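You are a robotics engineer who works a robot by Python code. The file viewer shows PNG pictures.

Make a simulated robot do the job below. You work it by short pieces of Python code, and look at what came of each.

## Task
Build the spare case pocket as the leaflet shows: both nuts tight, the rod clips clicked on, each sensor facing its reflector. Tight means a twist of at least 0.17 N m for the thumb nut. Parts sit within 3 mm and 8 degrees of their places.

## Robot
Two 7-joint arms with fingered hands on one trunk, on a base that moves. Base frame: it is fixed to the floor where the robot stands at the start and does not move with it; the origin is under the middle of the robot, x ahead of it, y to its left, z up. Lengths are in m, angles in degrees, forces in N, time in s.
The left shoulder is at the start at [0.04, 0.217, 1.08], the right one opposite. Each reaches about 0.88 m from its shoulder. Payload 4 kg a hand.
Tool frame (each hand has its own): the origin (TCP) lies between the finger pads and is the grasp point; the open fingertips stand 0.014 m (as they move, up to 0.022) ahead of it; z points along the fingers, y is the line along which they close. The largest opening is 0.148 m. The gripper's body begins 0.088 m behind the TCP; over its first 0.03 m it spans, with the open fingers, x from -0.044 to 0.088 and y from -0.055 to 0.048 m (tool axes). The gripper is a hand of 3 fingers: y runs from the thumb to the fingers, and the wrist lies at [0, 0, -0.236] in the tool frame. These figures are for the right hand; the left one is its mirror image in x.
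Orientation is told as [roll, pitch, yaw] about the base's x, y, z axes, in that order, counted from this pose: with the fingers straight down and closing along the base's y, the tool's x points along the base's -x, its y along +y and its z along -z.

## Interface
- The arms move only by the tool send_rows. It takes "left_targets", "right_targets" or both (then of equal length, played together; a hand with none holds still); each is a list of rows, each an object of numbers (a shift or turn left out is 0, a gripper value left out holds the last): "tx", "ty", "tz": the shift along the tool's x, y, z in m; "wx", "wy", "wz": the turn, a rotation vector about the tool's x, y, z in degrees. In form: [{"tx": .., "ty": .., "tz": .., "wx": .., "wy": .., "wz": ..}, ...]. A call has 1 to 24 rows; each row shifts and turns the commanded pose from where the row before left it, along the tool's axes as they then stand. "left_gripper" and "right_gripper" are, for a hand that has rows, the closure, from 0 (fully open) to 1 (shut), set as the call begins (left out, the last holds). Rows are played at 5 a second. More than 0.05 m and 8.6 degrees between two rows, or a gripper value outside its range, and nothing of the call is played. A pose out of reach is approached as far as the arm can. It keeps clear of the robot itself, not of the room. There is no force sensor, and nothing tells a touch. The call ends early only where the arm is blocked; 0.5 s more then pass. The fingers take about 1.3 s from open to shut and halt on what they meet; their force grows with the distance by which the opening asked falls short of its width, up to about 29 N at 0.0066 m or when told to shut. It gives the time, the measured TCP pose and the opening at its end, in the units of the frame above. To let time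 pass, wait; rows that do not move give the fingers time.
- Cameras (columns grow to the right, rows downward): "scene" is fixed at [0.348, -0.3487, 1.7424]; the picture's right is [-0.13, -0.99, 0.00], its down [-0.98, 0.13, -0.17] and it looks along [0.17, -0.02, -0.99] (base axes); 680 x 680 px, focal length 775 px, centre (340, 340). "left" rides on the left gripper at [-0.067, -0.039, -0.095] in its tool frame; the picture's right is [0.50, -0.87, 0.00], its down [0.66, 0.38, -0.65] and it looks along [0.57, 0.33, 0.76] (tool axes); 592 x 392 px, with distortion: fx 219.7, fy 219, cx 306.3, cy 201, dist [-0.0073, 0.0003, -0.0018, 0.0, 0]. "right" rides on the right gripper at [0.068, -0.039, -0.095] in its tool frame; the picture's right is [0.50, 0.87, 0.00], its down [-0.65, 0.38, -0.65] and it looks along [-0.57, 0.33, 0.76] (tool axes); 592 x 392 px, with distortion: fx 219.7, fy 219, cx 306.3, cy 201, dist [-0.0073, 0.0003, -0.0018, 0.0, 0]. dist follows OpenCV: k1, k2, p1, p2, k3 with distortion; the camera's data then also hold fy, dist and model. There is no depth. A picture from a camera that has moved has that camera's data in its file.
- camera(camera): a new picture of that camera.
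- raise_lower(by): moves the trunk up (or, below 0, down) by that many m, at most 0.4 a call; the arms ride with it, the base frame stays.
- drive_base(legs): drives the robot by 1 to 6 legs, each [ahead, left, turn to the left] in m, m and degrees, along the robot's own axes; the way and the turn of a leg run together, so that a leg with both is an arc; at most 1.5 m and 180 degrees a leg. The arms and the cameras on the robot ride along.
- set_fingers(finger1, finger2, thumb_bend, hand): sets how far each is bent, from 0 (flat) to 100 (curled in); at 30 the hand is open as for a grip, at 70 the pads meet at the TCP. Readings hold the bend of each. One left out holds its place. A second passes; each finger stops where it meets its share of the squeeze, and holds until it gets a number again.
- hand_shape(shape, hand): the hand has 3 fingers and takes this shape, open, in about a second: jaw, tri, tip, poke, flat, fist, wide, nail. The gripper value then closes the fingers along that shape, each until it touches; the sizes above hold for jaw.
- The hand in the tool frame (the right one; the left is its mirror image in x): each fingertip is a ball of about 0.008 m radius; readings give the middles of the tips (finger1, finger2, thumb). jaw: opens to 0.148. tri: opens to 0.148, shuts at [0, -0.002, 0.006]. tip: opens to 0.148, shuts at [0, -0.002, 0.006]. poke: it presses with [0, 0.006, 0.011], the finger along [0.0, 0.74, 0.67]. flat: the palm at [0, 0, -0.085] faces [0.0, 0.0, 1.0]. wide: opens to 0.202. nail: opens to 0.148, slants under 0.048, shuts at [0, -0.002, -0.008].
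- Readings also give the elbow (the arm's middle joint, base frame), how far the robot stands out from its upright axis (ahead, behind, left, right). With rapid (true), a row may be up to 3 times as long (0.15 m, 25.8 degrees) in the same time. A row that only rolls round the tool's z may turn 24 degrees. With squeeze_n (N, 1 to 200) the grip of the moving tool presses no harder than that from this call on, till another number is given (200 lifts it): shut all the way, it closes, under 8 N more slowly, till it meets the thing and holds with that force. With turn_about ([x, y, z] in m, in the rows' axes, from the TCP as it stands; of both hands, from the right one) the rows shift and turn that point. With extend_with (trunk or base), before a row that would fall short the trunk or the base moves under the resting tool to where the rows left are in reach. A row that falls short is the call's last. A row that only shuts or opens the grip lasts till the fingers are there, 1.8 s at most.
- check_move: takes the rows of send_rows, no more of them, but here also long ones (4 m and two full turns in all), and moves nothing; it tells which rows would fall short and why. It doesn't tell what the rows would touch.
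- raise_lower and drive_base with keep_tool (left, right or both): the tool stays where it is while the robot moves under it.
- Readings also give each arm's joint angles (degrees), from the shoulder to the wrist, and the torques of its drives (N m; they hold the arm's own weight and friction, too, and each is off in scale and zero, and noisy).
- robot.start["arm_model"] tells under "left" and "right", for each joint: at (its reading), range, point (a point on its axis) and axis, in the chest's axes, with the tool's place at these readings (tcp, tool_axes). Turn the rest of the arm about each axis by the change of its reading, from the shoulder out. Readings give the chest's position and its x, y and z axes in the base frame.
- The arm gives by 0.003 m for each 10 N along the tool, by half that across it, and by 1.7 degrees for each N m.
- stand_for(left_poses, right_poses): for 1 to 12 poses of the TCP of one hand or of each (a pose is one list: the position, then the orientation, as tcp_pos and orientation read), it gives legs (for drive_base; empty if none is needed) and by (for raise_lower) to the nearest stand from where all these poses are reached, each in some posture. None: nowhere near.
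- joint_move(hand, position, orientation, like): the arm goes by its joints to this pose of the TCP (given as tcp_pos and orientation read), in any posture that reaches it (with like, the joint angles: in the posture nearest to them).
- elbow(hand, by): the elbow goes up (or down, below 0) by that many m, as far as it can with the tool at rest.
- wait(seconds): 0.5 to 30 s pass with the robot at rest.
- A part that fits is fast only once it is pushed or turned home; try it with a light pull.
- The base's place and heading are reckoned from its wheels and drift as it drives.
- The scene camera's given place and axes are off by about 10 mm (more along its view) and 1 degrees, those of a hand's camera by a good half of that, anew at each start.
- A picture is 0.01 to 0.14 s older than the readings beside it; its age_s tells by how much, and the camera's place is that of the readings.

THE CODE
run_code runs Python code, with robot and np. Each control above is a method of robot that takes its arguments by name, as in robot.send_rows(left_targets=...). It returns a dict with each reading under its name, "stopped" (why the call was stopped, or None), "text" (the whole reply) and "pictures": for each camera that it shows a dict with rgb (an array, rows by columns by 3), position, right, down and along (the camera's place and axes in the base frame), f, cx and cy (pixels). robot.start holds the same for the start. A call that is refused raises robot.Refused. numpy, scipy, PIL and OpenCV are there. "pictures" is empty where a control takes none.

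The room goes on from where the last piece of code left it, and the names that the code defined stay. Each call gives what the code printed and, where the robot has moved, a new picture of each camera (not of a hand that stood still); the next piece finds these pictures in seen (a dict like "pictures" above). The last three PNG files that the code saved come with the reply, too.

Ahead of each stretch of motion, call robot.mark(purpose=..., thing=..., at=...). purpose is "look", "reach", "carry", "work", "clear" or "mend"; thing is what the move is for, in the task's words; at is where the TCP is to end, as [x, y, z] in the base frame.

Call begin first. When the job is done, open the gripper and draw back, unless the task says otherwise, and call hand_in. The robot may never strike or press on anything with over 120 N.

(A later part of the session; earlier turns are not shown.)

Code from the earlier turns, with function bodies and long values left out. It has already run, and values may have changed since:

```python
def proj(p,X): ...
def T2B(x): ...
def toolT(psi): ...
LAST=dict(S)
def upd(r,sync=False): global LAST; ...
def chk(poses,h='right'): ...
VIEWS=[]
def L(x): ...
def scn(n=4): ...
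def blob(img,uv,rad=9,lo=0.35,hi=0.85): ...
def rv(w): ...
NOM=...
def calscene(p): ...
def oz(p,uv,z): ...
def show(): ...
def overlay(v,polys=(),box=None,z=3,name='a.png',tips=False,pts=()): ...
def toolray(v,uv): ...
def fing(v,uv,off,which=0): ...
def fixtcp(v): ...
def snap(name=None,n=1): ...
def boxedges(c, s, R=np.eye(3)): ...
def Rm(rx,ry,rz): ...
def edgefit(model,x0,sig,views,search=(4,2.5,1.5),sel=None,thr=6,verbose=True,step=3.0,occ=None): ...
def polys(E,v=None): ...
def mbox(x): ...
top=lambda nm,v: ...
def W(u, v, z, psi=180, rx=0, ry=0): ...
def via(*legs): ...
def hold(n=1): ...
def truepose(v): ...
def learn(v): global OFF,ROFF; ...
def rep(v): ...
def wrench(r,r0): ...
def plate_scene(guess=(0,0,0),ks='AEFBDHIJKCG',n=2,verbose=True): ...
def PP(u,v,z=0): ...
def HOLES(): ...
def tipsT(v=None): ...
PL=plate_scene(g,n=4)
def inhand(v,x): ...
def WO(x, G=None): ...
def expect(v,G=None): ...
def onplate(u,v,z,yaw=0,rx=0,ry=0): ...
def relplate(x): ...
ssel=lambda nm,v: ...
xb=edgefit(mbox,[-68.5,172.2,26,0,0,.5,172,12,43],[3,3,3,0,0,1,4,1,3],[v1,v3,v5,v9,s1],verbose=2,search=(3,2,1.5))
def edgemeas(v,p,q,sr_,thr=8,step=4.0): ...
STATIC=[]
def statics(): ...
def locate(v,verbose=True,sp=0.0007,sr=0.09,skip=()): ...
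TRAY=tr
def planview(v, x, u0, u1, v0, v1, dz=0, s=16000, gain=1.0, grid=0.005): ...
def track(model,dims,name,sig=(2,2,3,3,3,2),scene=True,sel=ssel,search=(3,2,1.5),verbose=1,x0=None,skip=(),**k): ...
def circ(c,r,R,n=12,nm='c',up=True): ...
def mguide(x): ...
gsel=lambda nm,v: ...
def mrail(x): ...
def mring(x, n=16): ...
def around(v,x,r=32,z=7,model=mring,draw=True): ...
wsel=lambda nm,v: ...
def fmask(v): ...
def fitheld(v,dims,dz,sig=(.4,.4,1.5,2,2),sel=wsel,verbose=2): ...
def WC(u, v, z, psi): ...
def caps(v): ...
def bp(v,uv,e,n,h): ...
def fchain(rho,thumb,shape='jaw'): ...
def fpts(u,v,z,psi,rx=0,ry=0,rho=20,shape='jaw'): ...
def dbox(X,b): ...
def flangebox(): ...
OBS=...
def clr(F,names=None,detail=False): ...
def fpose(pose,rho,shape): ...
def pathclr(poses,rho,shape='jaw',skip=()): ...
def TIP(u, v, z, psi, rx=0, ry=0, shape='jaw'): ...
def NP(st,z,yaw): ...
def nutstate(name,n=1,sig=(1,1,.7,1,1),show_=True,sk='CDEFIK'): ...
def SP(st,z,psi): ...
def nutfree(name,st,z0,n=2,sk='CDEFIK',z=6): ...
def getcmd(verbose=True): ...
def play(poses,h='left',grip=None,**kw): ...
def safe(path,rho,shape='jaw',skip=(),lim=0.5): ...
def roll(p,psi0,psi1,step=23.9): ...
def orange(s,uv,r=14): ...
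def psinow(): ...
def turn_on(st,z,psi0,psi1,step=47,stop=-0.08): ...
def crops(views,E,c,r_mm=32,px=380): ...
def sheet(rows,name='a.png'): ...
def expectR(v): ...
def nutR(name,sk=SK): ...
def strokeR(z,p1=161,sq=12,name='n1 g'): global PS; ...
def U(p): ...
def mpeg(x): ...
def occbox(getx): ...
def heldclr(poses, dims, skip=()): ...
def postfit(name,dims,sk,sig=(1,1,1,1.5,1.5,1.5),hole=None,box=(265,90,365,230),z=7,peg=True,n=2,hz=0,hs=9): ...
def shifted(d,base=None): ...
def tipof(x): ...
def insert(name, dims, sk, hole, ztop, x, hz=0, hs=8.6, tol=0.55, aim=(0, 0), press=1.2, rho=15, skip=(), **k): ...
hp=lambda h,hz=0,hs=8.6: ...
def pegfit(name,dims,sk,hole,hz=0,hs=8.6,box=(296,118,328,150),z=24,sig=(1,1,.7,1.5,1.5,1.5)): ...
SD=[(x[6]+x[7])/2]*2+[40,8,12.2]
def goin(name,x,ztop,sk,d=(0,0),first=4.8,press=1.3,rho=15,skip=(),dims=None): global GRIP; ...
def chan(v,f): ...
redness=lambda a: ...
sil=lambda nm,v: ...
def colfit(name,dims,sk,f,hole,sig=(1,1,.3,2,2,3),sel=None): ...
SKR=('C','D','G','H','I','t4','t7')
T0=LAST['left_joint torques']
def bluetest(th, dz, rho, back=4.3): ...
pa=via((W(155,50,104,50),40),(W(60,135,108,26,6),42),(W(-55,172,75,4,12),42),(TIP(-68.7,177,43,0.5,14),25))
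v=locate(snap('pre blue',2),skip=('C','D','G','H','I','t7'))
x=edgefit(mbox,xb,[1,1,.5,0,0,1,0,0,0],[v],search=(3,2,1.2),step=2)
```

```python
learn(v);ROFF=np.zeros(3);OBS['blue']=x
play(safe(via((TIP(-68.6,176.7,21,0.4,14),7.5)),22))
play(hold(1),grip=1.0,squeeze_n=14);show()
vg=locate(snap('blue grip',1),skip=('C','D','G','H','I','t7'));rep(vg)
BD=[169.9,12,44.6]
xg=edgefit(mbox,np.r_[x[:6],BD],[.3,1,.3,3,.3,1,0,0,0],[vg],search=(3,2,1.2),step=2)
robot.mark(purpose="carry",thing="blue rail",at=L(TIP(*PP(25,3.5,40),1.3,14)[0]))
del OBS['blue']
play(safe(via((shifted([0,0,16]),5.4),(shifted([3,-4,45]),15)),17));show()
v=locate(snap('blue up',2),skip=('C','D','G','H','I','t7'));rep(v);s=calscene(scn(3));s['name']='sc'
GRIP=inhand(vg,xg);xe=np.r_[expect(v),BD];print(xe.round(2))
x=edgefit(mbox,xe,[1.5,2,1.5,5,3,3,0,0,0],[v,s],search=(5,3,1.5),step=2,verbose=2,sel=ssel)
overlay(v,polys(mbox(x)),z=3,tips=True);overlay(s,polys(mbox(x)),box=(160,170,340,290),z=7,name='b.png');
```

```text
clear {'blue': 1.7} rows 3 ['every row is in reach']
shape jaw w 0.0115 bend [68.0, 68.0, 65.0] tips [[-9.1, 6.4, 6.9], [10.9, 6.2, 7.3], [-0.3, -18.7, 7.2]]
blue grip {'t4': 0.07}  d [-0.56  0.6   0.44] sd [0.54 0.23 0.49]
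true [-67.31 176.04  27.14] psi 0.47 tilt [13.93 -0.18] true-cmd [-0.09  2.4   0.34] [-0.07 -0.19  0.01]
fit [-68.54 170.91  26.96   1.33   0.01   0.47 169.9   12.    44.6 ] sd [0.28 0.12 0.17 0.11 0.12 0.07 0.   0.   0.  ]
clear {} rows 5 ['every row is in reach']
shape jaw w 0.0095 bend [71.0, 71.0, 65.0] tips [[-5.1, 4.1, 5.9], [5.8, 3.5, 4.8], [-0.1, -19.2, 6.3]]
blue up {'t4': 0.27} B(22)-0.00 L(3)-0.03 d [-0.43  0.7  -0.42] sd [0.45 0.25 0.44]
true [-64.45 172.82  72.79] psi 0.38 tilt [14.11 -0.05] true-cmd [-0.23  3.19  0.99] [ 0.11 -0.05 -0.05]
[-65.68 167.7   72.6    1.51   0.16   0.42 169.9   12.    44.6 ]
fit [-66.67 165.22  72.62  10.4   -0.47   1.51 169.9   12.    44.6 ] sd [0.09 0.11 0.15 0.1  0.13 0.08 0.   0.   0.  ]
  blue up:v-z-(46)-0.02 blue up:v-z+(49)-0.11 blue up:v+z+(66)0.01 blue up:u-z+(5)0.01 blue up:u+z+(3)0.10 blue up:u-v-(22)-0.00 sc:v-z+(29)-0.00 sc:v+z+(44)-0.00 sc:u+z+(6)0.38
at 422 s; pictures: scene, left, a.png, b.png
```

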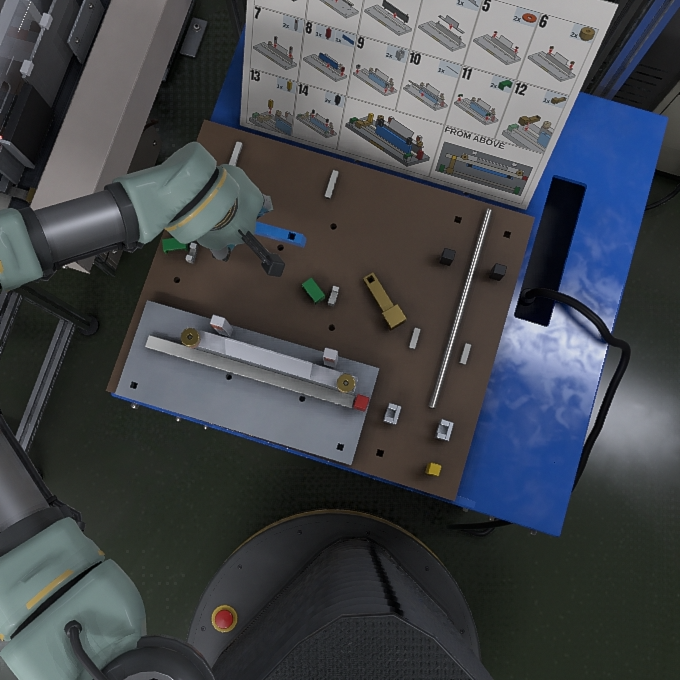

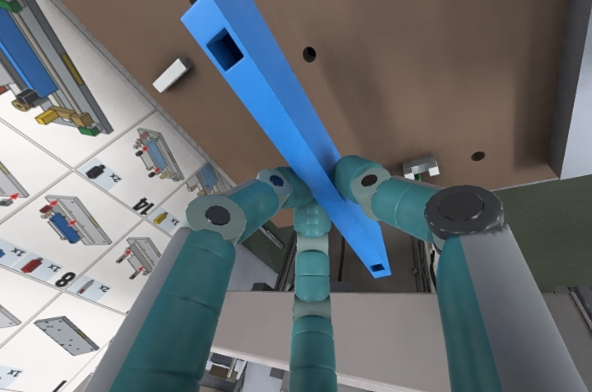

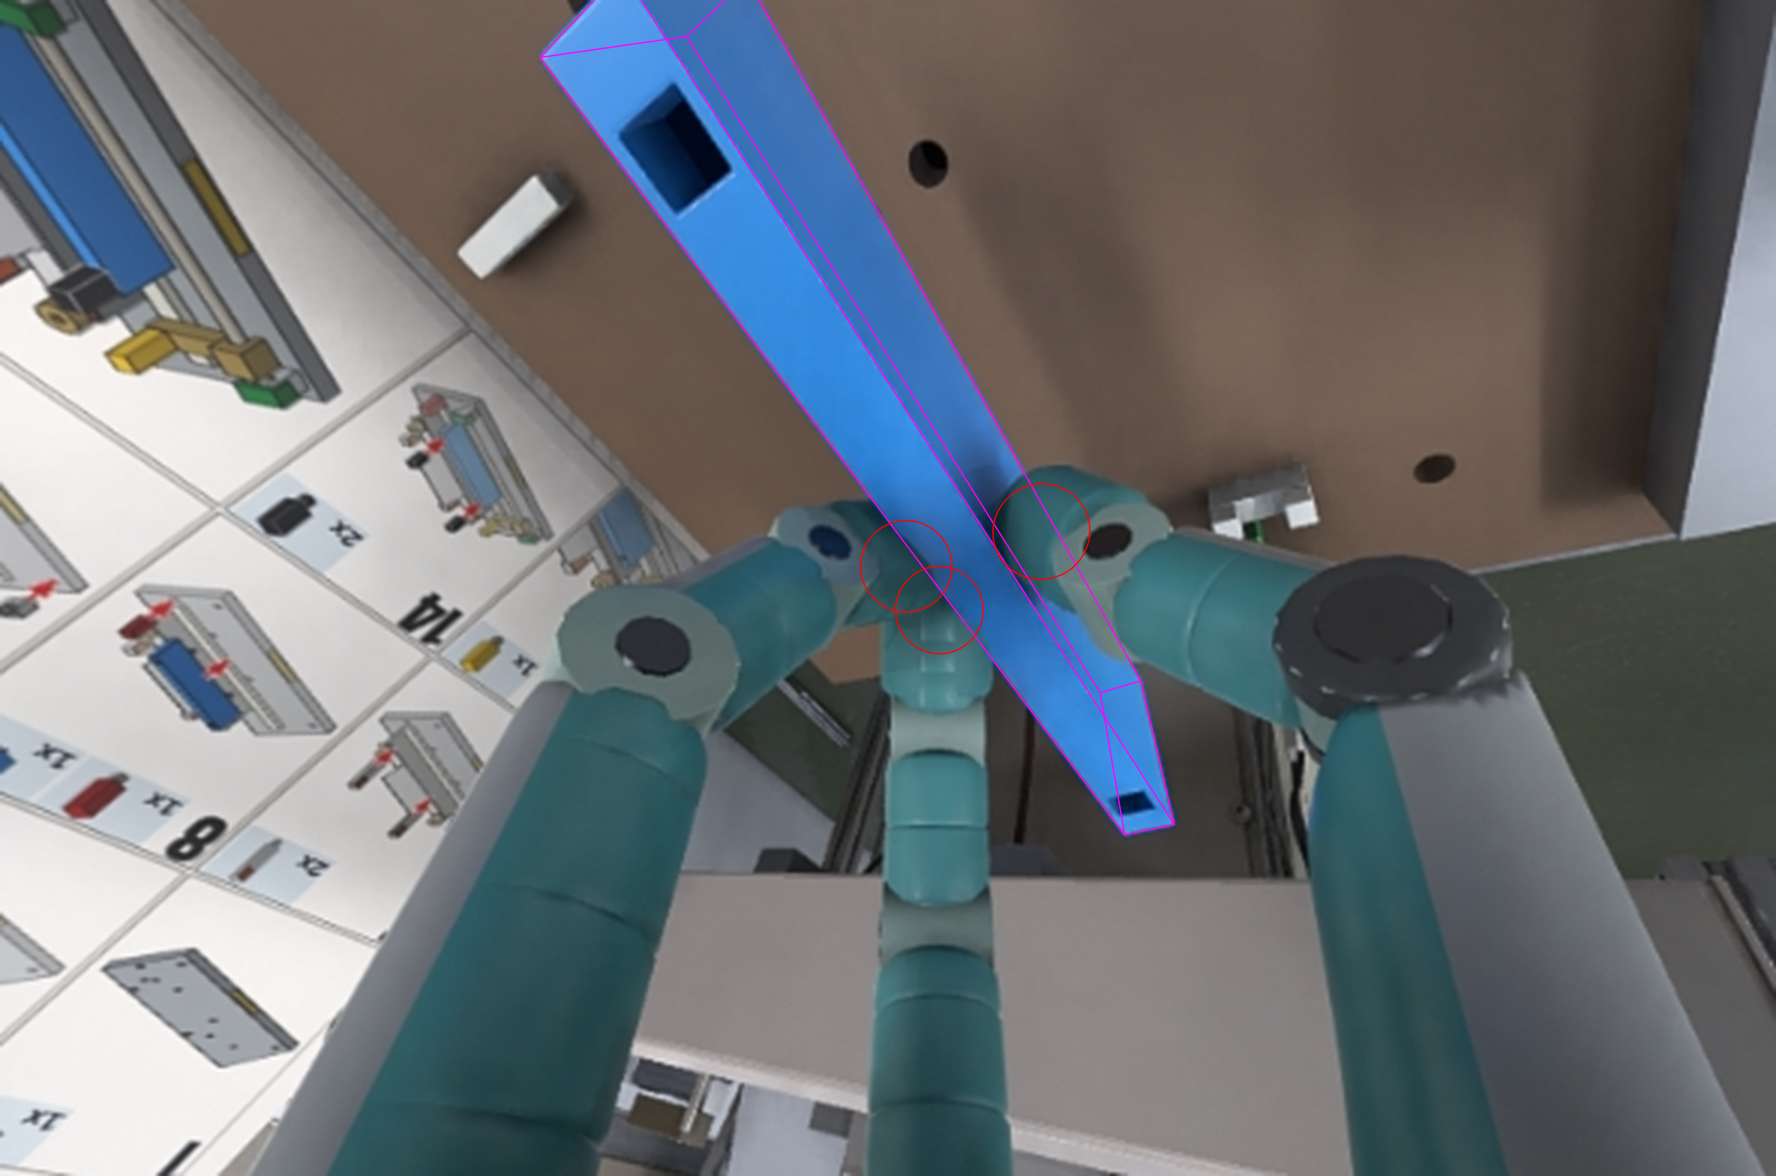

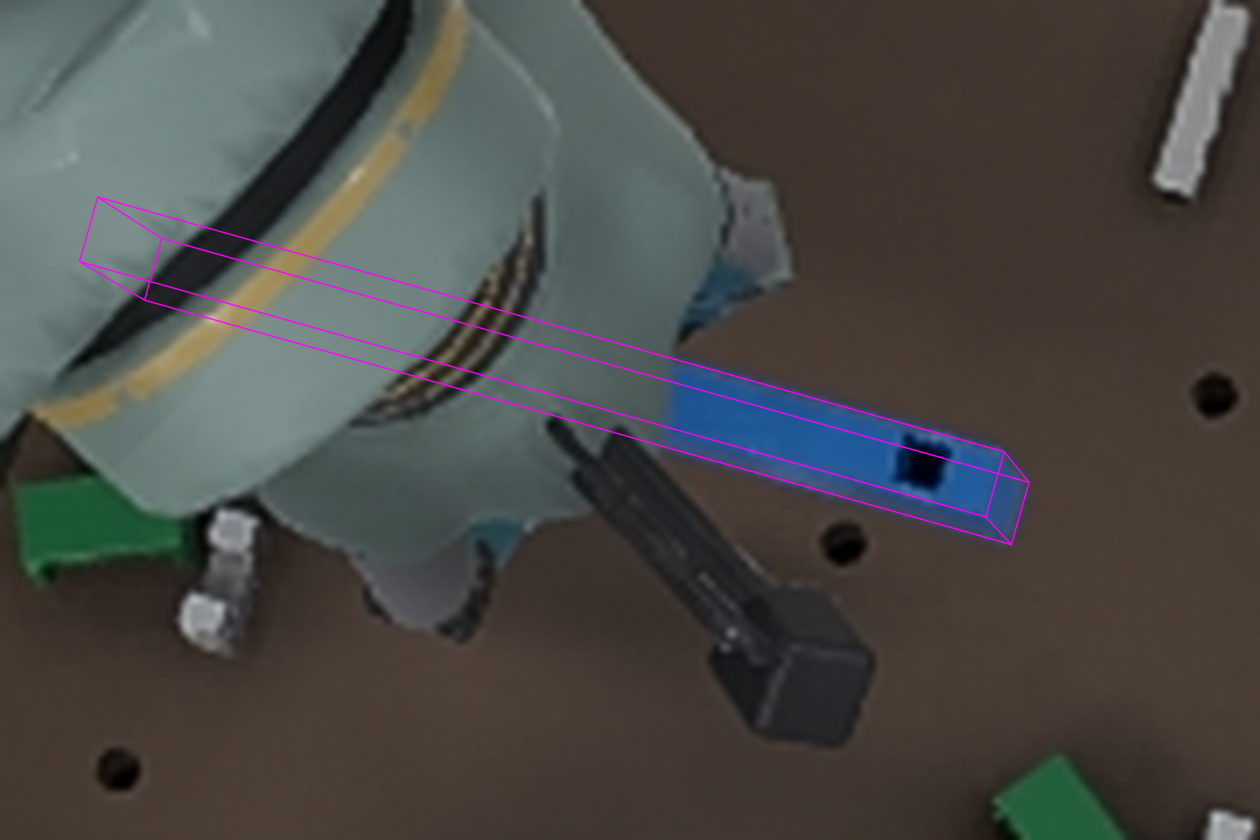

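```python
GRIP=inhand(v,x);print(GRIP[0]);OFF=np.array([0.6,1.5,0.0]);RB=[7.5,7.5,19]
for dz in (16,12,8,6,5,4,0):print(dz,clr(fpose(WO(onplate(25,-1.5,44.6+dz)),RB,'jaw'),['flange','guide'],True))
path=via((WO([-45,135,125,6,0,1.4]),40),(WO([-20,85,152,3,0,1.3]),40),(WO(onplate(15,15,153)),40),(WO(onplate(25,-7,135)),25),(WO(onplate(25,-4,85)),25),(WO(onplate(25,-1.5,61)),12))
safe(heldclr(path,[170,12,57]),RB);
```

```text
[ 2.26   -7.3968 -1.6861]
16 {'flange': [2.1, 1.2, 26.6], 'guide': [4.6, 4.4, 26.0]}
12 {'flange': [0.7, -0.1, 26.3], 'guide': [2.6, 2.3, 25.6]}
8 {'flange': [-0.6, -1.5, 26.4], 'guide': [0.6, 0.2, 25.6]}
6 {'flange': [-1.3, -2.1, 26.7], 'guide': [-0.4, -0.9, 25.7]}
5 {'flange': [-1.6, -2.5, 26.8], 'guide': [-0.9, -1.4, 25.8]}
4 {'flange': [-2.0, -2.8, 27.0], 'guide': [-1.4, -1.9, 25.9]}
0 {'flange': [-3.3, -4.1, 28.1], 'guide': [-3.3, -4.0, 26.6]}
held {'flange': 10.0, 'plate': 4.0, 'strip': 0.2, 'nutL': 12.2, 'nutR': 12.1}
Traceback (most recent call last):
  File "code158", line 4, in <module>
    safe(heldclr(path,[170,12,57]),RB);
         ~~~~~~~^^^^^^^^^^^^^^^^^^
  File "code133", line 23, in heldclr
    c={k:d for k,d in best.items() if d<15};print('held',c);assert all(d>0.3 for d in c.values()),'held thing too close'
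                                                                   ~~~^^^^^^^^^^^^^^^^^^^^^^^^^^^
AssertionError: held thing too close
at 422 s; pictures: none, as the robot has not moved
```

```python
def BP(zt,t=3.0,du=0,dv=0):
    return np.r_[PP(25+du,-1.5+dv-56.8*np.sin(np.radians(t)),zt+56.8*np.cos(np.radians(t))),t,0,PL[2]]
for zt in (4,0,-4,-8,-10,-12):print(zt,clr(fpose(WO(BP(zt)),RB,'jaw'),['flange','guide'],True))
path=via((WO([-45,135,125,6,0,1.4]),40),(WO([-20,85,152,4,0,1.3]),40),(WO(onplate(15,15,153,rx=3)),40),(WO(onplate(25,-8,135,rx=3)),25),(WO(BP(26,dv=-1.5)),25),(WO(BP(4.5)),11))
play(safe(heldclr(path,[170,12,57],skip=('strip',)),RB));show();print(LAST['left_joint angles'])
def mblue(x):
    E=mbox(x[:9]);R=Rm(*x[3:6]);o=np.array(x[:3])
    for s_ in(-1,1):
        c=o+R@[s_*72,0,0];q=[c+R@[a*4.3,b*4.3,0] for a,b in((-1,-1),(1,-1),(1,1),(-1,1))]
        E+=[(q[i],q[(i+1)%4],R[:,2],R[:,2],'skz+') for i in range(4)]
    return E
def pegs(x,l=12.2):
    R=Rm(*x[3:6]);return [np.array(x[:3])+R@[s_*50,0,-x[8]-l] for s_ in(-1,1)]
def bluefit(name,sig=(1.5,1.5,1,4,2,2)):
    v=locate(snap(name,2),skip=('C','D','E','F','G','H','I','t7'));rep(v);s=calscene(scn(3));s['name']='sc';xe=np.r_[expect(v),BD];print('expect',relplate(xe))
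    x=edgefit(mblue,xe,list(sig)+[0,0,0],[v,s],search=(4,2.5,1.2),step=2,verbose=1,sel=lambda nm,v_:('tcp' in v_ or nm.endswith('z+')) and not('tcp' not in v_ and nm=='skz+'))
    print('top',relplate(x),'pegs',[relplate(np.r_[p_,0,0,0])[:3] for p_ in pegs(x)])
    R=Rm(*x[3:6]);ex=sum([polys(circ(p_,4,R,12,'p'))+polys(circ(PP(*NOM[k],0),4.3,np.eye(3),12,'h')) for p_,k in zip(pegs(x),'EF')],[])
    overlay(v,polys(mblue(x))+ex,box=(150,0,450,300),z=4);return v,x,s
v,x,s=bluefit('blue over')
```

```text
4 {'flange': [5.7, 4.8, 29.0], 'guide': [7.3, 7.1, 28.4]}
0 {'flange': [4.3, 3.5, 28.8], 'guide': [5.5, 5.2, 28.2]}
-4 {'flange': [3.0, 2.1, 29.0], 'guide': [3.7, 3.2, 28.2]}
-8 {'flange': [1.6, 0.8, 29.6], 'guide': [1.9, 1.3, 28.4]}
-10 {'flange': [0.9, 0.1, 30.1], 'guide': [1.0, 0.3, 28.7]}
-12 {'flange': [0.3, -0.6, 30.6], 'guide': [0.0, -0.6, 29.2]}
held {'flange': 10.0, 'plate': 4.0, 'nutL': 14.4, 'nutR': 14.4}
clear {'flange': 5.0, 'dark': 9.5, 'guide': 7.3} rows 14 ['left hand would fall short: row 9 (row 9: joint 4 at its end (1 is at the shoulder); short by 0.017 m and 0.0 degrees; another posture of the arm reaches the last pose; with extend_with the robot looks for a place from which the rows are in reach)']
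Traceback (most recent call last):
  File "code159", line 5, in <module>
    play(safe(heldclr(path,[170,12,57],skip=('strip',)),RB));show();print(LAST['left_joint angles'])
         ~~~~^^^^^^^^^^^^^^^^^^^^^^^^^^^^^^^^^^^^^^^^^^^^^^
  File "code102", line 27, in safe
    assert all(x=='every row is in reach' for x in t),chk(path,'left')
           ~~~^^^^^^^^^^^^^^^^^^^^^^^^^^^^^^^^^^^^^^^
AssertionError: left hand would fall short: row 9 (row 9: joint 4 at its end (1 is at the shoulder); short by 0.017 m and 0.0 degrees; another posture of the arm reaches the last pose; with extend_with the robot looks for a place from which the rows are in reach)
left fingertips at the last pose, as now bent (base frame): [[0.47, -0.28, 0.792], [0.475, -0.27, 0.793], [0.452, -0.265, 0.789]]
at 422 s; pictures: scene
```

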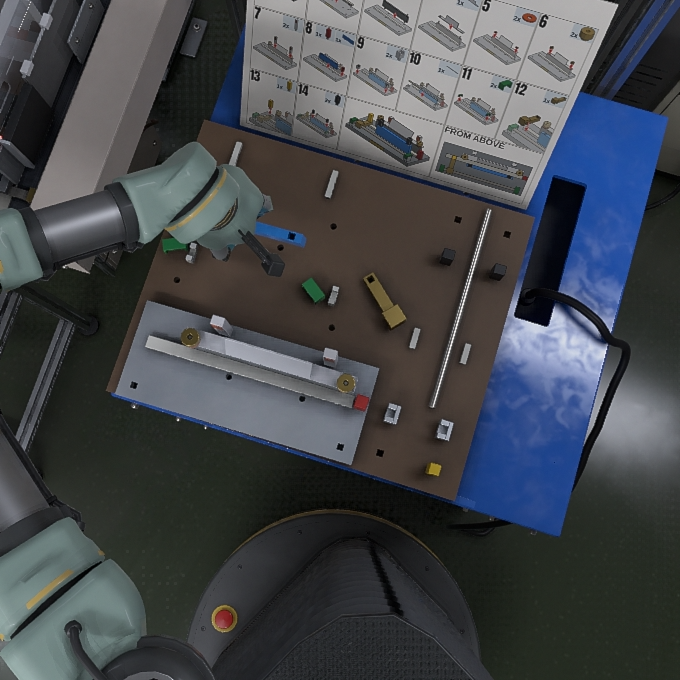

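```python
for t1,t2,t3 in ((-4,-4,0),(-7,-7,-2),(-10,-9,-3)):
    path=via((WO([-45,135,125,4,0,1.4]),40),(WO([-20,85,151,t1/2,0,1.3]),40),(WO(onplate(15,20,151,rx=t1)),40),(WO(onplate(25,-1,135,rx=t2)),25),(WO(onplate(25,-4,108,rx=t3)),30),(WO(BP(22,dv=-0.5)),30),(WO(BP(4.5)),9))
    print(t1,len(path),pathclr(path,RB),chk(path,'left').split('\n')[0])
    try:heldclr(path,[170,12,57],skip=('strip',))
    except AssertionError as e:print(e)
```

```text
-4 13 {'flange': 5.0, 'dark': 9.5, 'guide': 7.3} every row is in reach
held {'flange': 8.1, 'plate': 4.0, 'nutL': 13.9, 'nutR': 13.8}
-7 13 {'flange': 5.0, 'dark': 9.5, 'guide': 7.3} every row is in reach
held {'flange': 8.2, 'plate': 4.0, 'nutL': 14.1, 'nutR': 14.0}
-10 13 {'flange': 5.0, 'dark': 9.5, 'guide': 7.3} every row is in reach
held {'flange': 8.1, 'plate': 4.0, 'nutL': 14.1, 'nutR': 14.0}
at 422 s; pictures: scene
```

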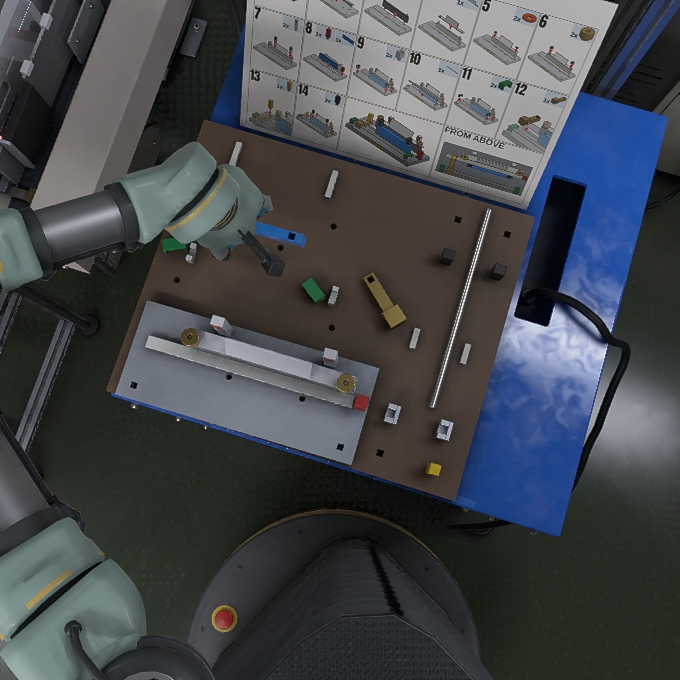

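```python
path=via((WO([-45,135,128,4,0,1.4]),40),(WO([-22,88,154,-3,0,1.3]),35),(WO(onplate(15,20,153,rx=-7)),27),(WO(onplate(25,-2,137,rx=-7)),16),(WO(onplate(25,-5,108,rx=-2)),30),(WO(BP(22,dv=-1.5)),30),(WO(BP(4.5)),9))
play(safe(heldclr(path,[170,12,57],skip=('strip',)),RB));show();print(LAST['left_joint angles'])
def mblue(x):
    E=mbox(x[:9]);R=Rm(*x[3:6]);o=np.array(x[:3])
    for s_ in(-1,1):
        c=o+R@[s_*72,0,0];q=[c+R@[a*4.3,b*4.3,0] for a,b in((-1,-1),(1,-1),(1,1),(-1,1))]
        E+=[(q[i],q[(i+1)%4],R[:,2],R[:,2],'skz+') for i in range(4)]
    return E
def pegs(x,l=12.2):
    R=Rm(*x[3:6]);return [np.array(x[:3])+R@[s_*50,0,-x[8]-l] for s_ in(-1,1)]
def bluefit(name,sig=(1.5,1.5,1,4,2,2)):
    v=locate(snap(name,2),skip=('C','D','E','F','G','H','I','t7'));rep(v);s=calscene(scn(3));s['name']='sc';xe=np.r_[expect(v),BD];print('expect',relplate(xe))
    x=edgefit(mblue,xe,list(sig)+[0,0,0],[v,s],search=(4,2.5,1.2),step=2,verbose=1,sel=lambda nm,v_:('tcp' in v_ or nm.endswith('z+')) and not('tcp' not in v_ and nm=='skz+'))
    print('top',relplate(x),'pegs',[relplate(np.r_[p_,0,0,0])[:3] for p_ in pegs(x)])
    R=Rm(*x[3:6]);ex=sum([polys(circ(p_,4,R,12,'p'))+polys(circ(PP(*NOM[k],0),4.3,np.eye(3),12,'h')) for p_,k in zip(pegs(x),'EF')],[])
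    overlay(v,polys(mblue(x))+ex,box=(150,0,450,300),z=4);return v,x,s
v,x,s=bluefit('blue over')
```

```text
held {'flange': 10.4, 'plate': 4.0, 'nutL': 14.6, 'nutR': 14.5}
clear {'flange': 5.0, 'dark': 9.5, 'guide': 7.3} rows 14 ['every row is in reach']
shape jaw w 0.0095 bend [71.0, 71.0, 65.0] tips [[-5.1, 4.1, 5.9], [5.8, 3.5, 4.8], [-0.1, -19.2, 6.3]]
[68.0, 87.0, -99.0, 141.2, -147.8, 85.6, -116.5]
blue over {'t1': 0.06, 't2': 0.08} L(17)-0.03 d [ 0.66  0.47 -0.16] sd [0.39 0.53 0.29]
true [ 27.39 -12.31  61.19] psi 359.98 tilt [6.77 0.25] true-cmd [0.27 1.9  0.79] [ 0.07  0.08 -0.1 ]
expect [24.67 -4.06 62.01  3.07  0.08 -0.1 ]
fit [ 25.34 -19.81  61.67   4.21   0.41   1.12 169.9   12.    44.6 ] sd [0.04 0.05 0.09 0.08 0.08 0.04 0.   0.   0.  ]
top [24.87 -4.03 61.67  4.21  0.41 -0.19] pegs [array([-25.52,   0.3 ,   5.39]), array([74.48, -0.02,  4.67])]
at 426 s; pictures: scene, left, a.png
```

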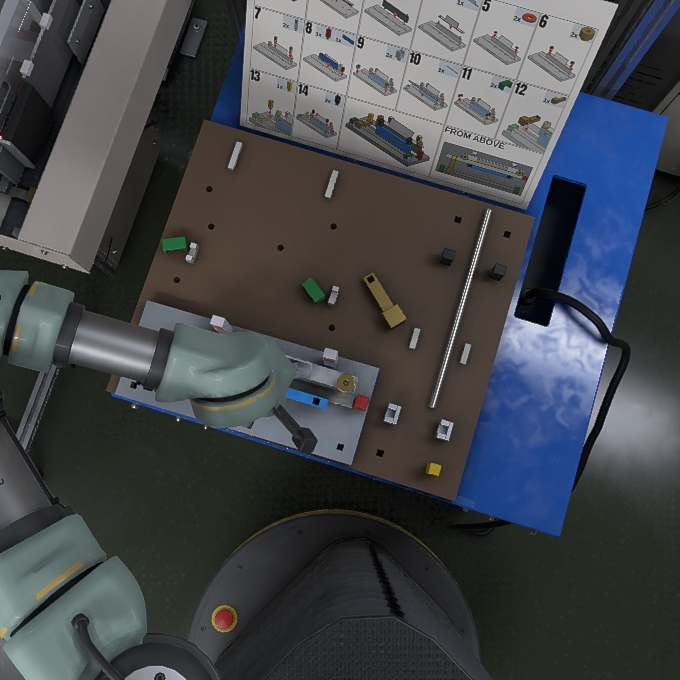

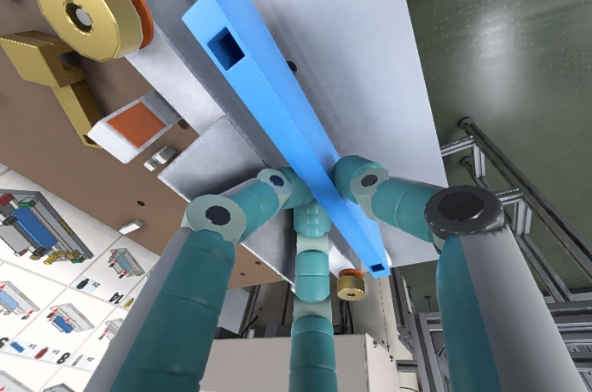

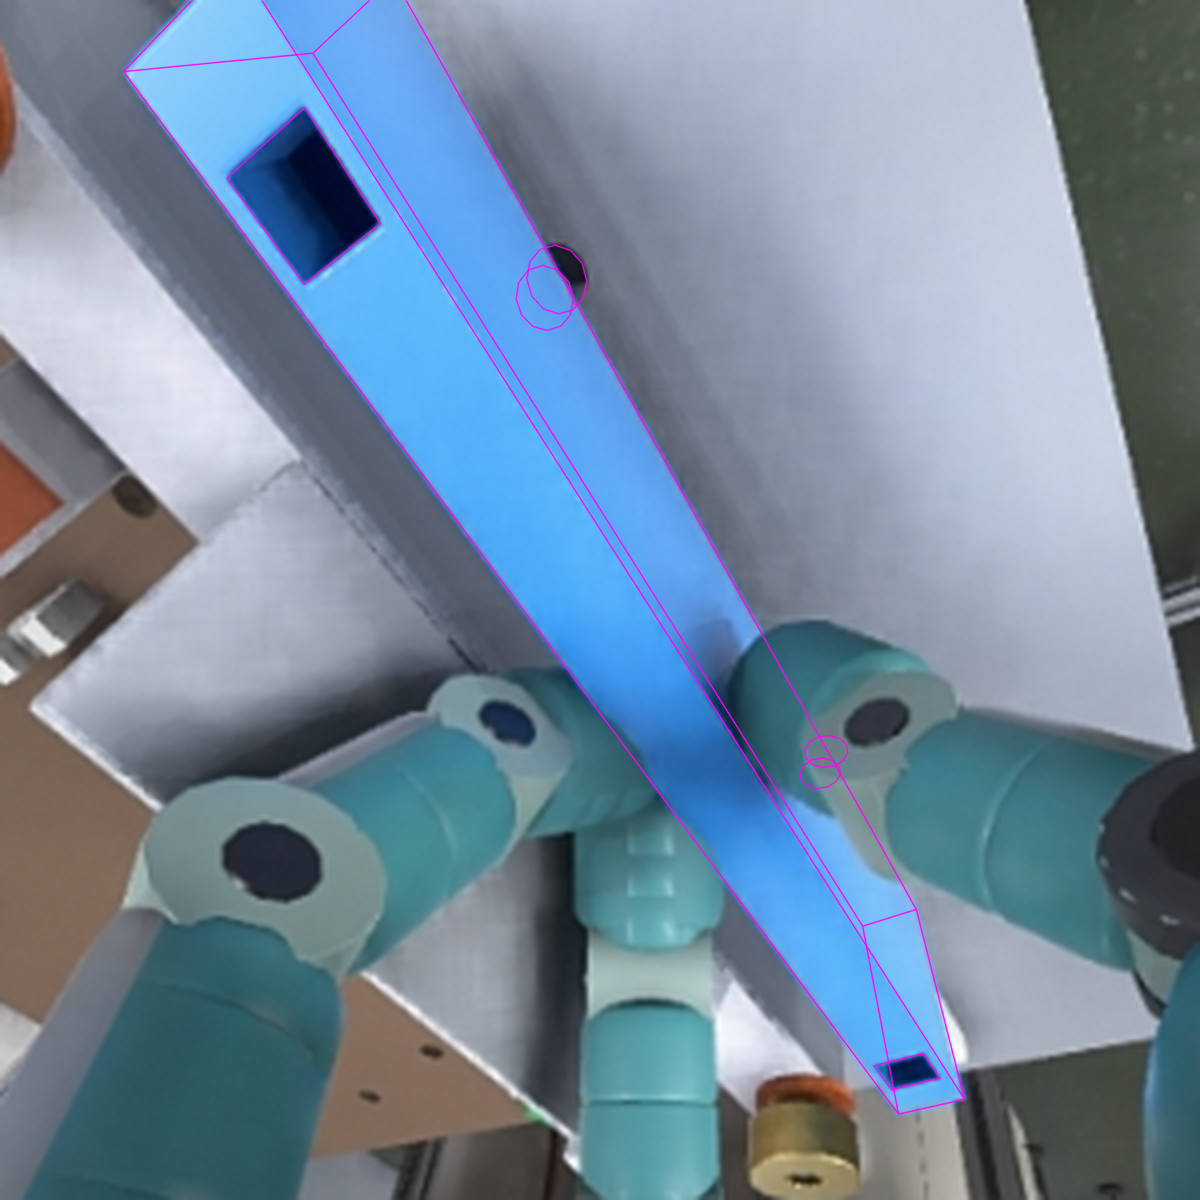

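```python
def statics():
    c=[PP(-160.05,-65.1),PP(160.05,-65.1),PP(160.05,65.1),PP(-160.05,65.1)]
    return [(c[i],c[(i+1)%4],n) for i,n in enumerate(['eF','eR','eB','eL'])]+STATIC
for k,uv in (('t8',(211,226.5)),('t9',(280,247.5)),('t5',(458,219.5)),('t6',(507,234.5)),('t7',(380,453))):
    b=blob(s['rgb'],np.array(uv,float),7);q=oz(s,b,-17.4);print(k,q,TRAY.get(k));TRAY[k]=q
PL=plate_scene(PL,ks='JK',n=2) if False else PL
for k in 'JK':
    b=blob(s['rgb'],proj(s,T2B(PP(*NOM[k])/1e3)),7);print(k,None if b is None else relplate(np.r_[oz(s,b,0),0,0,0]))
VIEWS.pop();v,x,s=bluefit('blue over')
```

```text
t8 [-118.4  170.9  -17.4] None
t9 [-18.5 171.7 -17.4] None
t5 [200.6 284.  -17.4] [200.4 283.7 -17.6]
t6 [270.7 284.5 -17.4] [270.2 284.3 -17.6]
t7 [193.2 -51.4 -17.4] [192.7 -51.4 -18.3]
J None
K [140.18 -47.16  -0.     0.     0.    -1.31]
blue over {'t1': 0.07, 't2': 0.07, 't8': 0.27} eF(31)0.02 eL(17)0.02 d [ 0.59  0.88 -0.3 ] sd [0.31 0.12 0.25]
true [ 27.33 -11.9   61.06] psi 359.99 tilt [6.77 0.27] true-cmd [0.21 2.31 0.66] [ 0.07  0.1  -0.09]
expect [24.62 -3.65 61.87  3.07  0.1  -0.09]
fit [ 25.3  -19.6   61.88   4.32   0.19   1.05 169.9   12.    44.6 ] sd [0.03 0.06 0.11 0.08 0.09 0.05 0.   0.   0.  ]
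top [24.84 -3.81 61.88  4.32  0.19 -0.26] pegs [array([-25.33,   0.7 ,   5.41]), array([74.67,  0.24,  5.08])]
at 426 s; pictures: a.png
```

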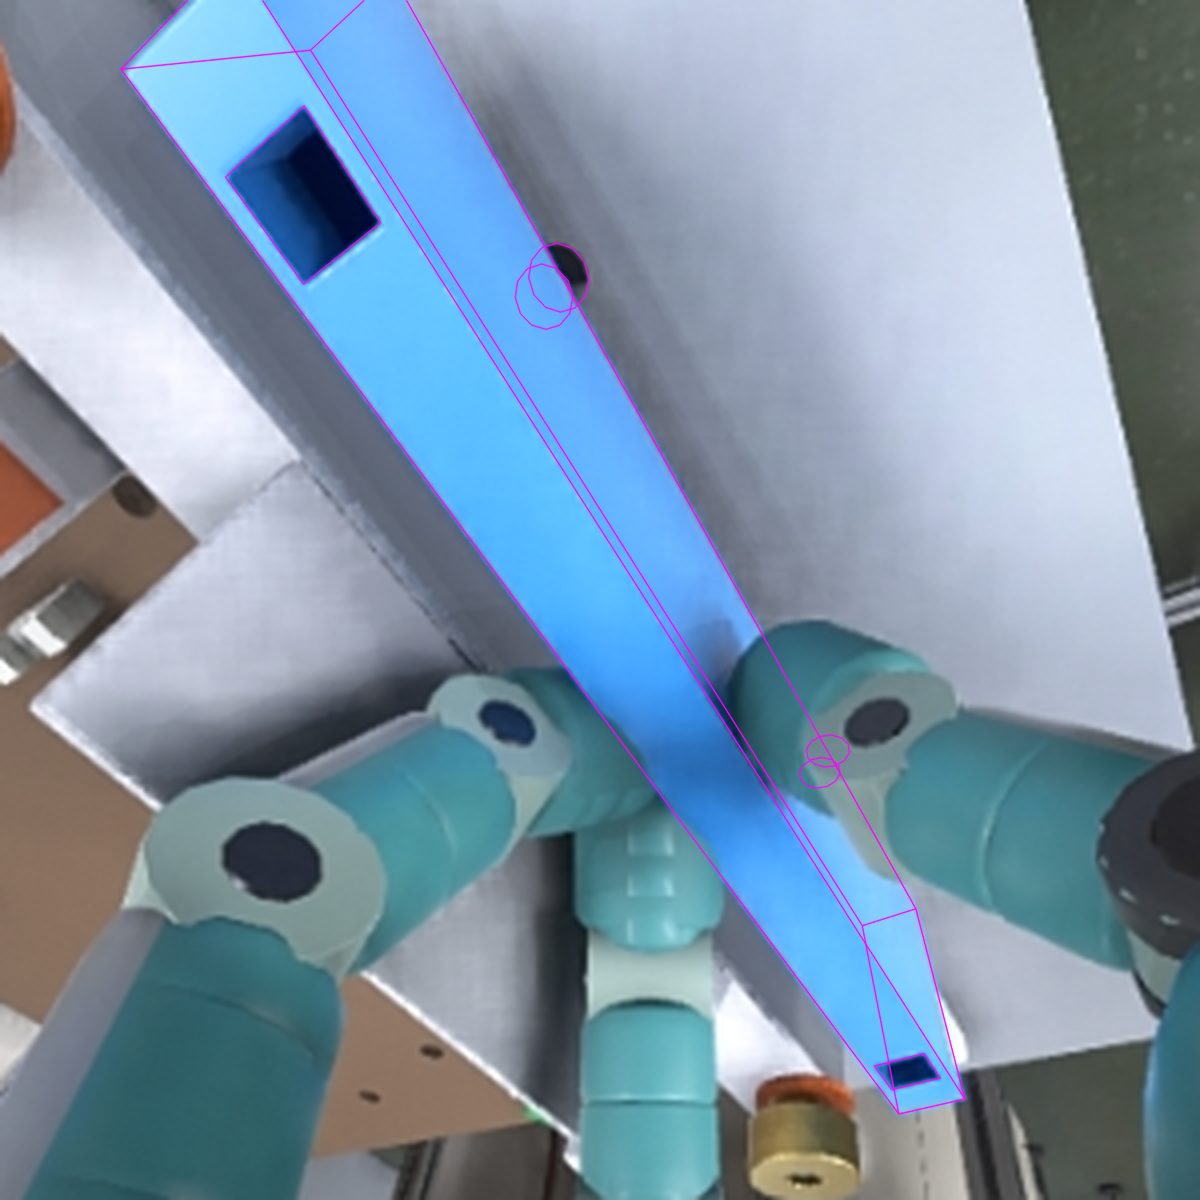

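```python
learn(v);GRIP=inhand(v,x)
play(safe(via((WO(BP(1.0,3.2)),3)),RB))
v,x,s=bluefit('blue near')
```

```text
clear {'flange': 3.6, 'dark': 7.5, 'guide': 5.6} rows 2 ['every row is in reach']
blue near {'t1': 0.03, 't2': 0.38} eF(31)0.01 eL(15)0.00 d [-0.27  0.7   0.67] sd [0.33 0.12 0.25]
true [ 27.08 -13.05  56.11] psi 359.94 tilt [5.68 0.08] true-cmd [-0.19  2.02  0.02] [ 0.11  0.12 -0.42]
expect [24.55 -4.94 57.07  3.23  0.02 -0.33]
fit [ 25.   -20.66  56.96   3.22   0.08   0.98 169.9   12.    44.6 ] sd [0.03 0.06 0.1  0.08 0.08 0.04 0.   0.   0.  ]
top [24.51 -4.87 56.96  3.22  0.08 -0.33] pegs [array([-25.55,  -1.39,   0.32]), array([74.45, -1.96,  0.18])]
at 427 s; pictures: scene, left, a.png
```

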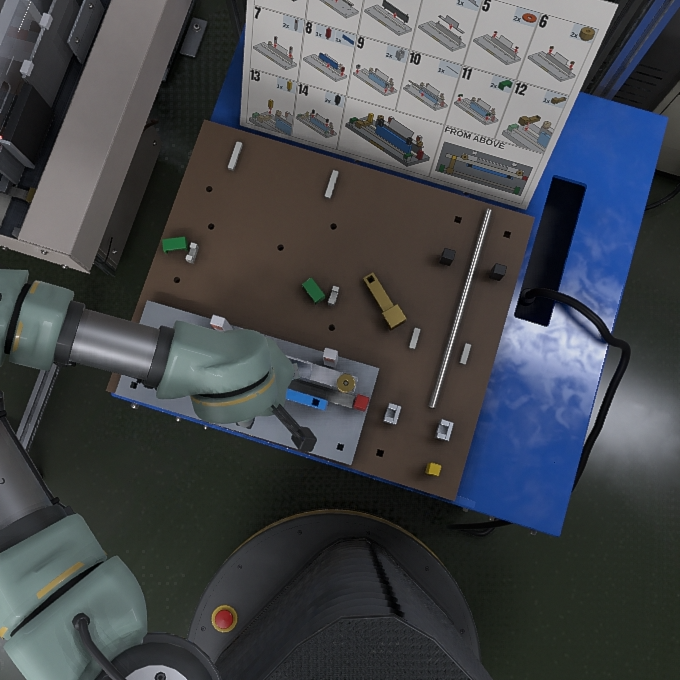

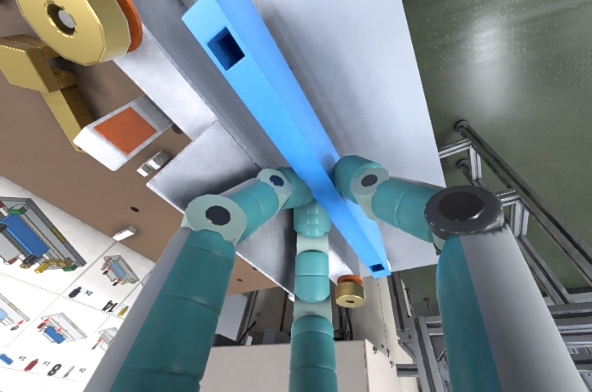

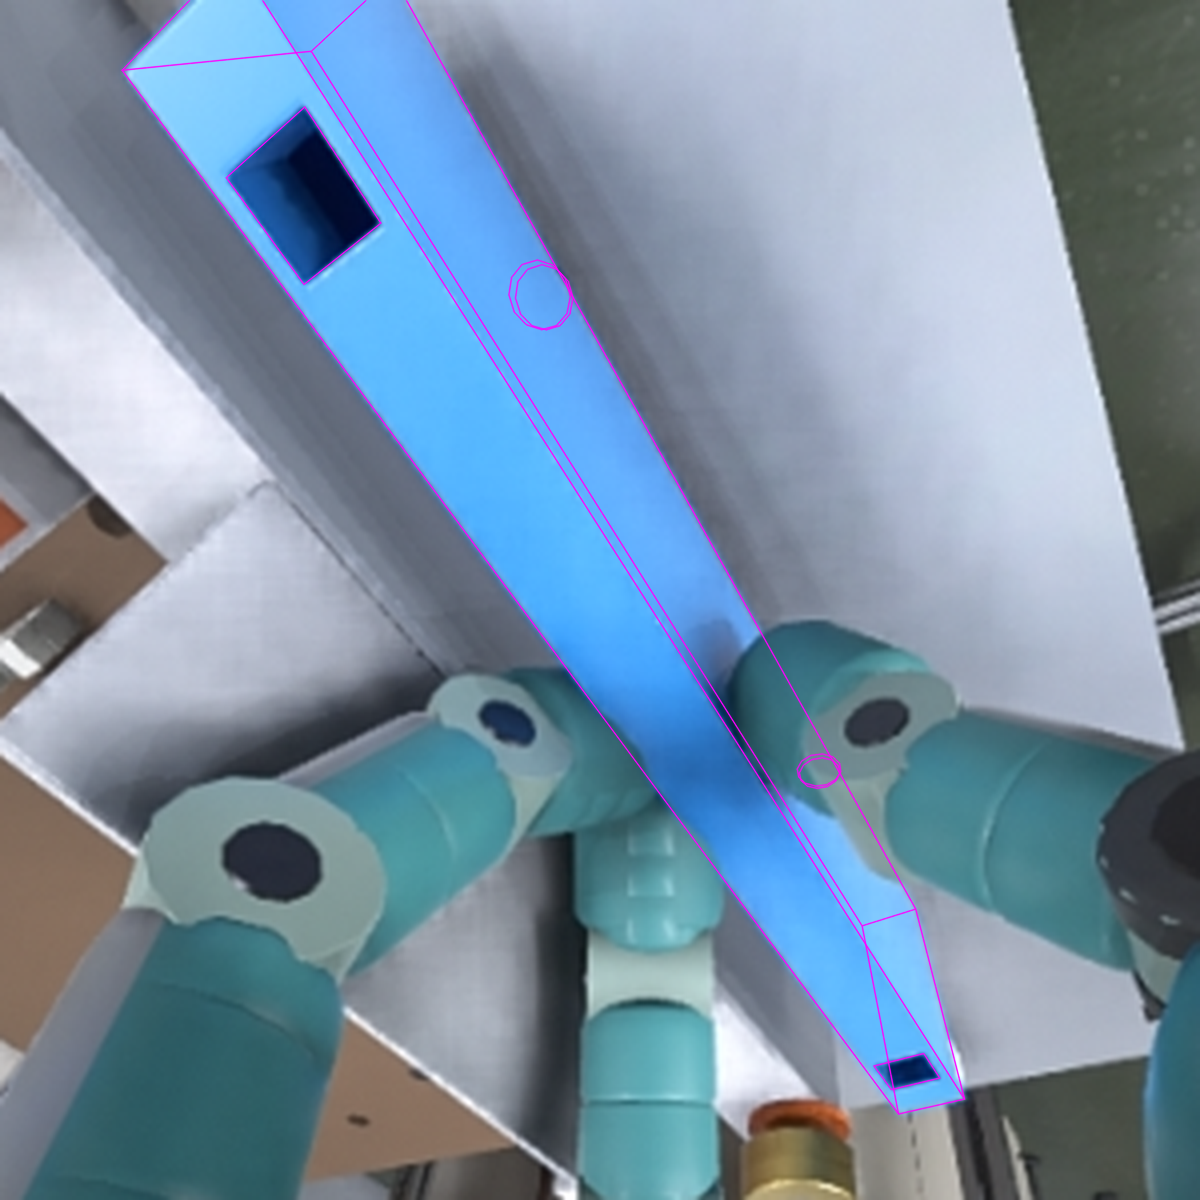

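```python
learn(v);GRIP=inhand(v,x);T0=LAST['left_joint torques']
play(safe(via((WO(BP(-0.1,3.1)),3),(WO(BP(-1.3,3.1)),0.7),(WO(BP(-4,3.0)),1.5)),RB))
v,x,s=bluefit('blue in');print(wrench(LAST,T0)[0])
```

```text
clear {'flange': 1.9, 'dark': 5.0, 'guide': 3.1} rows 5 ['every row is in reach']
blue in {'t1': 0.11, 't2': 0.18} eF(29)-0.00 eL(18)0.01 d [ 0.57 -0.15  0.67] sd [0.32 0.12 0.25]
true [ 27.18 -12.82  52.01] psi 0.44 tilt [5.66 0.1 ] true-cmd [-0.53  1.84  0.18] [ 0.3   0.18 -0.25]
expect [24.68 -4.66 52.86  3.2   0.05  0.17]
fit [ 25.15 -20.48  52.86   3.27   0.07   1.48 169.9   12.    44.6 ] sd [0.03 0.05 0.09 0.08 0.08 0.04 0.   0.   0.  ]
top [24.67 -4.69 52.86  3.27  0.07  0.17] pegs [array([-25.42,  -1.6 ,  -3.78]), array([74.58, -1.3 , -3.91])]
[-0.7 -1.1  1.2]
at 428 s; pictures: scene, left, a.png
```

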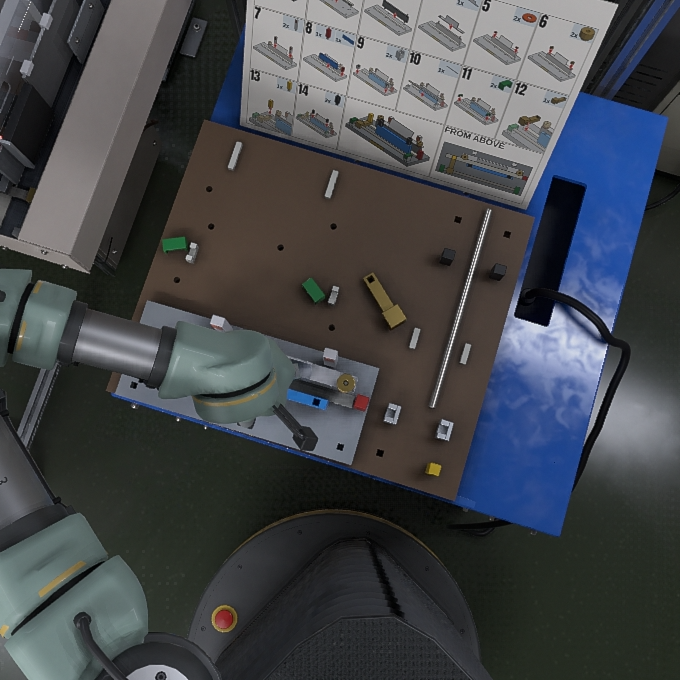

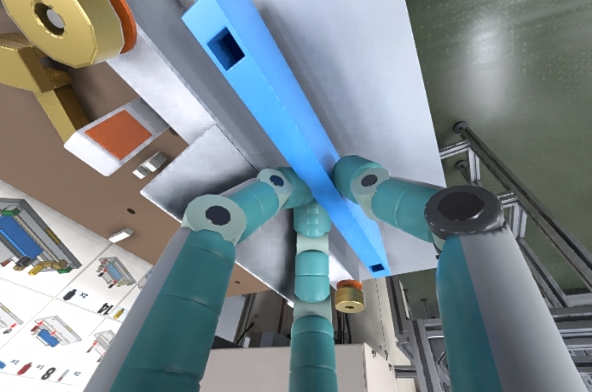

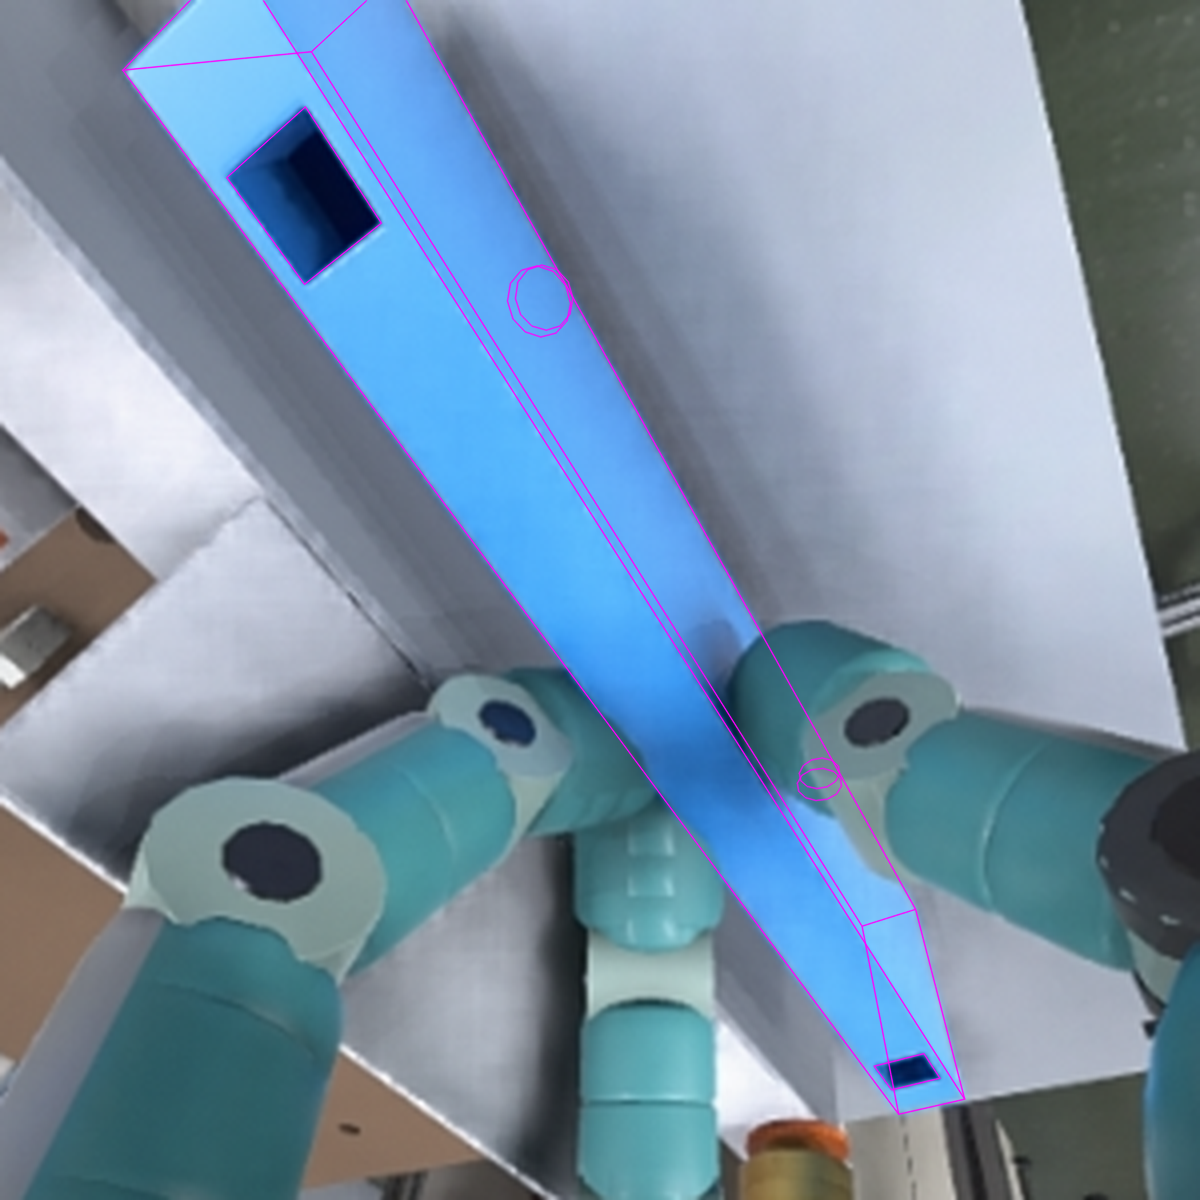

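```python
play(safe(via((WO(BP(-7.2,3.0)),1.7)),RB,lim=0))
v,x,s=bluefit('blue in2');print(wrench(LAST,T0)[0])
assert x[2]<50.5
robot.mark(purpose="clear",thing="blue rail",at=L(shifted([0,-3,25])[0]))
upd(robot.set_fingers(finger1=68.5,finger2=68.5,thumb_bend=61,hand='left'));show()
v=locate(snap('blue rel',2),skip=('C','D','E','F','G','H','I','t7'));rep(v);s=calscene(scn(3));s['name']='sc'
bsel=lambda nm,v_:('tcp' in v_ or nm.endswith('z+')) and not('tcp' not in v_ and nm=='skz+')
for z0,t0 in ((44.6,0.5),(49,3.5)):
    x=edgefit(mblue,np.r_[PP(25,-1.5-t0*0.9,z0),t0,0,PL[2],BD],[1,1.5,2,3,2,1,0,0,0],[v,s],search=(5,2.5,1.2),step=2,verbose=0,sel=bsel);print(relplate(x))
overlay(v,polys(mblue(x)),box=(150,0,450,300),z=4);
```

```text
clear {'flange': 0.8, 'dark': 3.4, 'guide': 1.5} rows 2 ['every row is in reach']
blue in2 {'t1': 0.21, 't2': 0.08} eF(29)-0.01 eL(17)0.02 d [ 0.23  0.13 -0.56] sd [0.31 0.11 0.24]
true [ 27.11 -12.32  48.73] psi 0.43 tilt [5.65 0.03] true-cmd [-0.59  2.34  0.1 ] [ 0.3   0.12 -0.27]
expect [24.63 -4.16 49.58  3.19 -0.01  0.16]
fit [ 25.05 -19.94  49.56   3.06  -0.3    1.27 169.9   12.    44.6 ] sd [0.03 0.05 0.09 0.08 0.07 0.04 0.   0.   0.  ]
top [24.58 -4.15 49.56  3.06 -0.3  -0.03] pegs [array([-25.13,  -1.08,  -7.42]), array([74.87, -1.14, -6.9 ])]
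[-2.1 -1.3  2.5]
shape fingers w 0.0197 bend [68.0, 69.0, 61.0] tips [[-10.1, 6.5, 6.7], [9.2, 6.9, 5.5], [-0.1, -26.8, 6.7]]
blue rel {'J': 0.07, 't1': 0.12, 't2': 0.08} eF(27)-0.00 eL(22)-0.06 d [ 0.2   0.19 -0.51] sd [0.27 0.11 0.22]
true [ 27.15 -12.55  49.32] psi 0.50 tilt [5.67 0.06] true-cmd [-0.56  2.11  0.69] [ 0.31  0.13 -0.19]
[24.81 -4.03 46.67  2.52 -1.22  0.04]
[25.01 -4.49 48.31  2.75  1.76 -0.03]
at 431 s; pictures: scene, left, a.png
```

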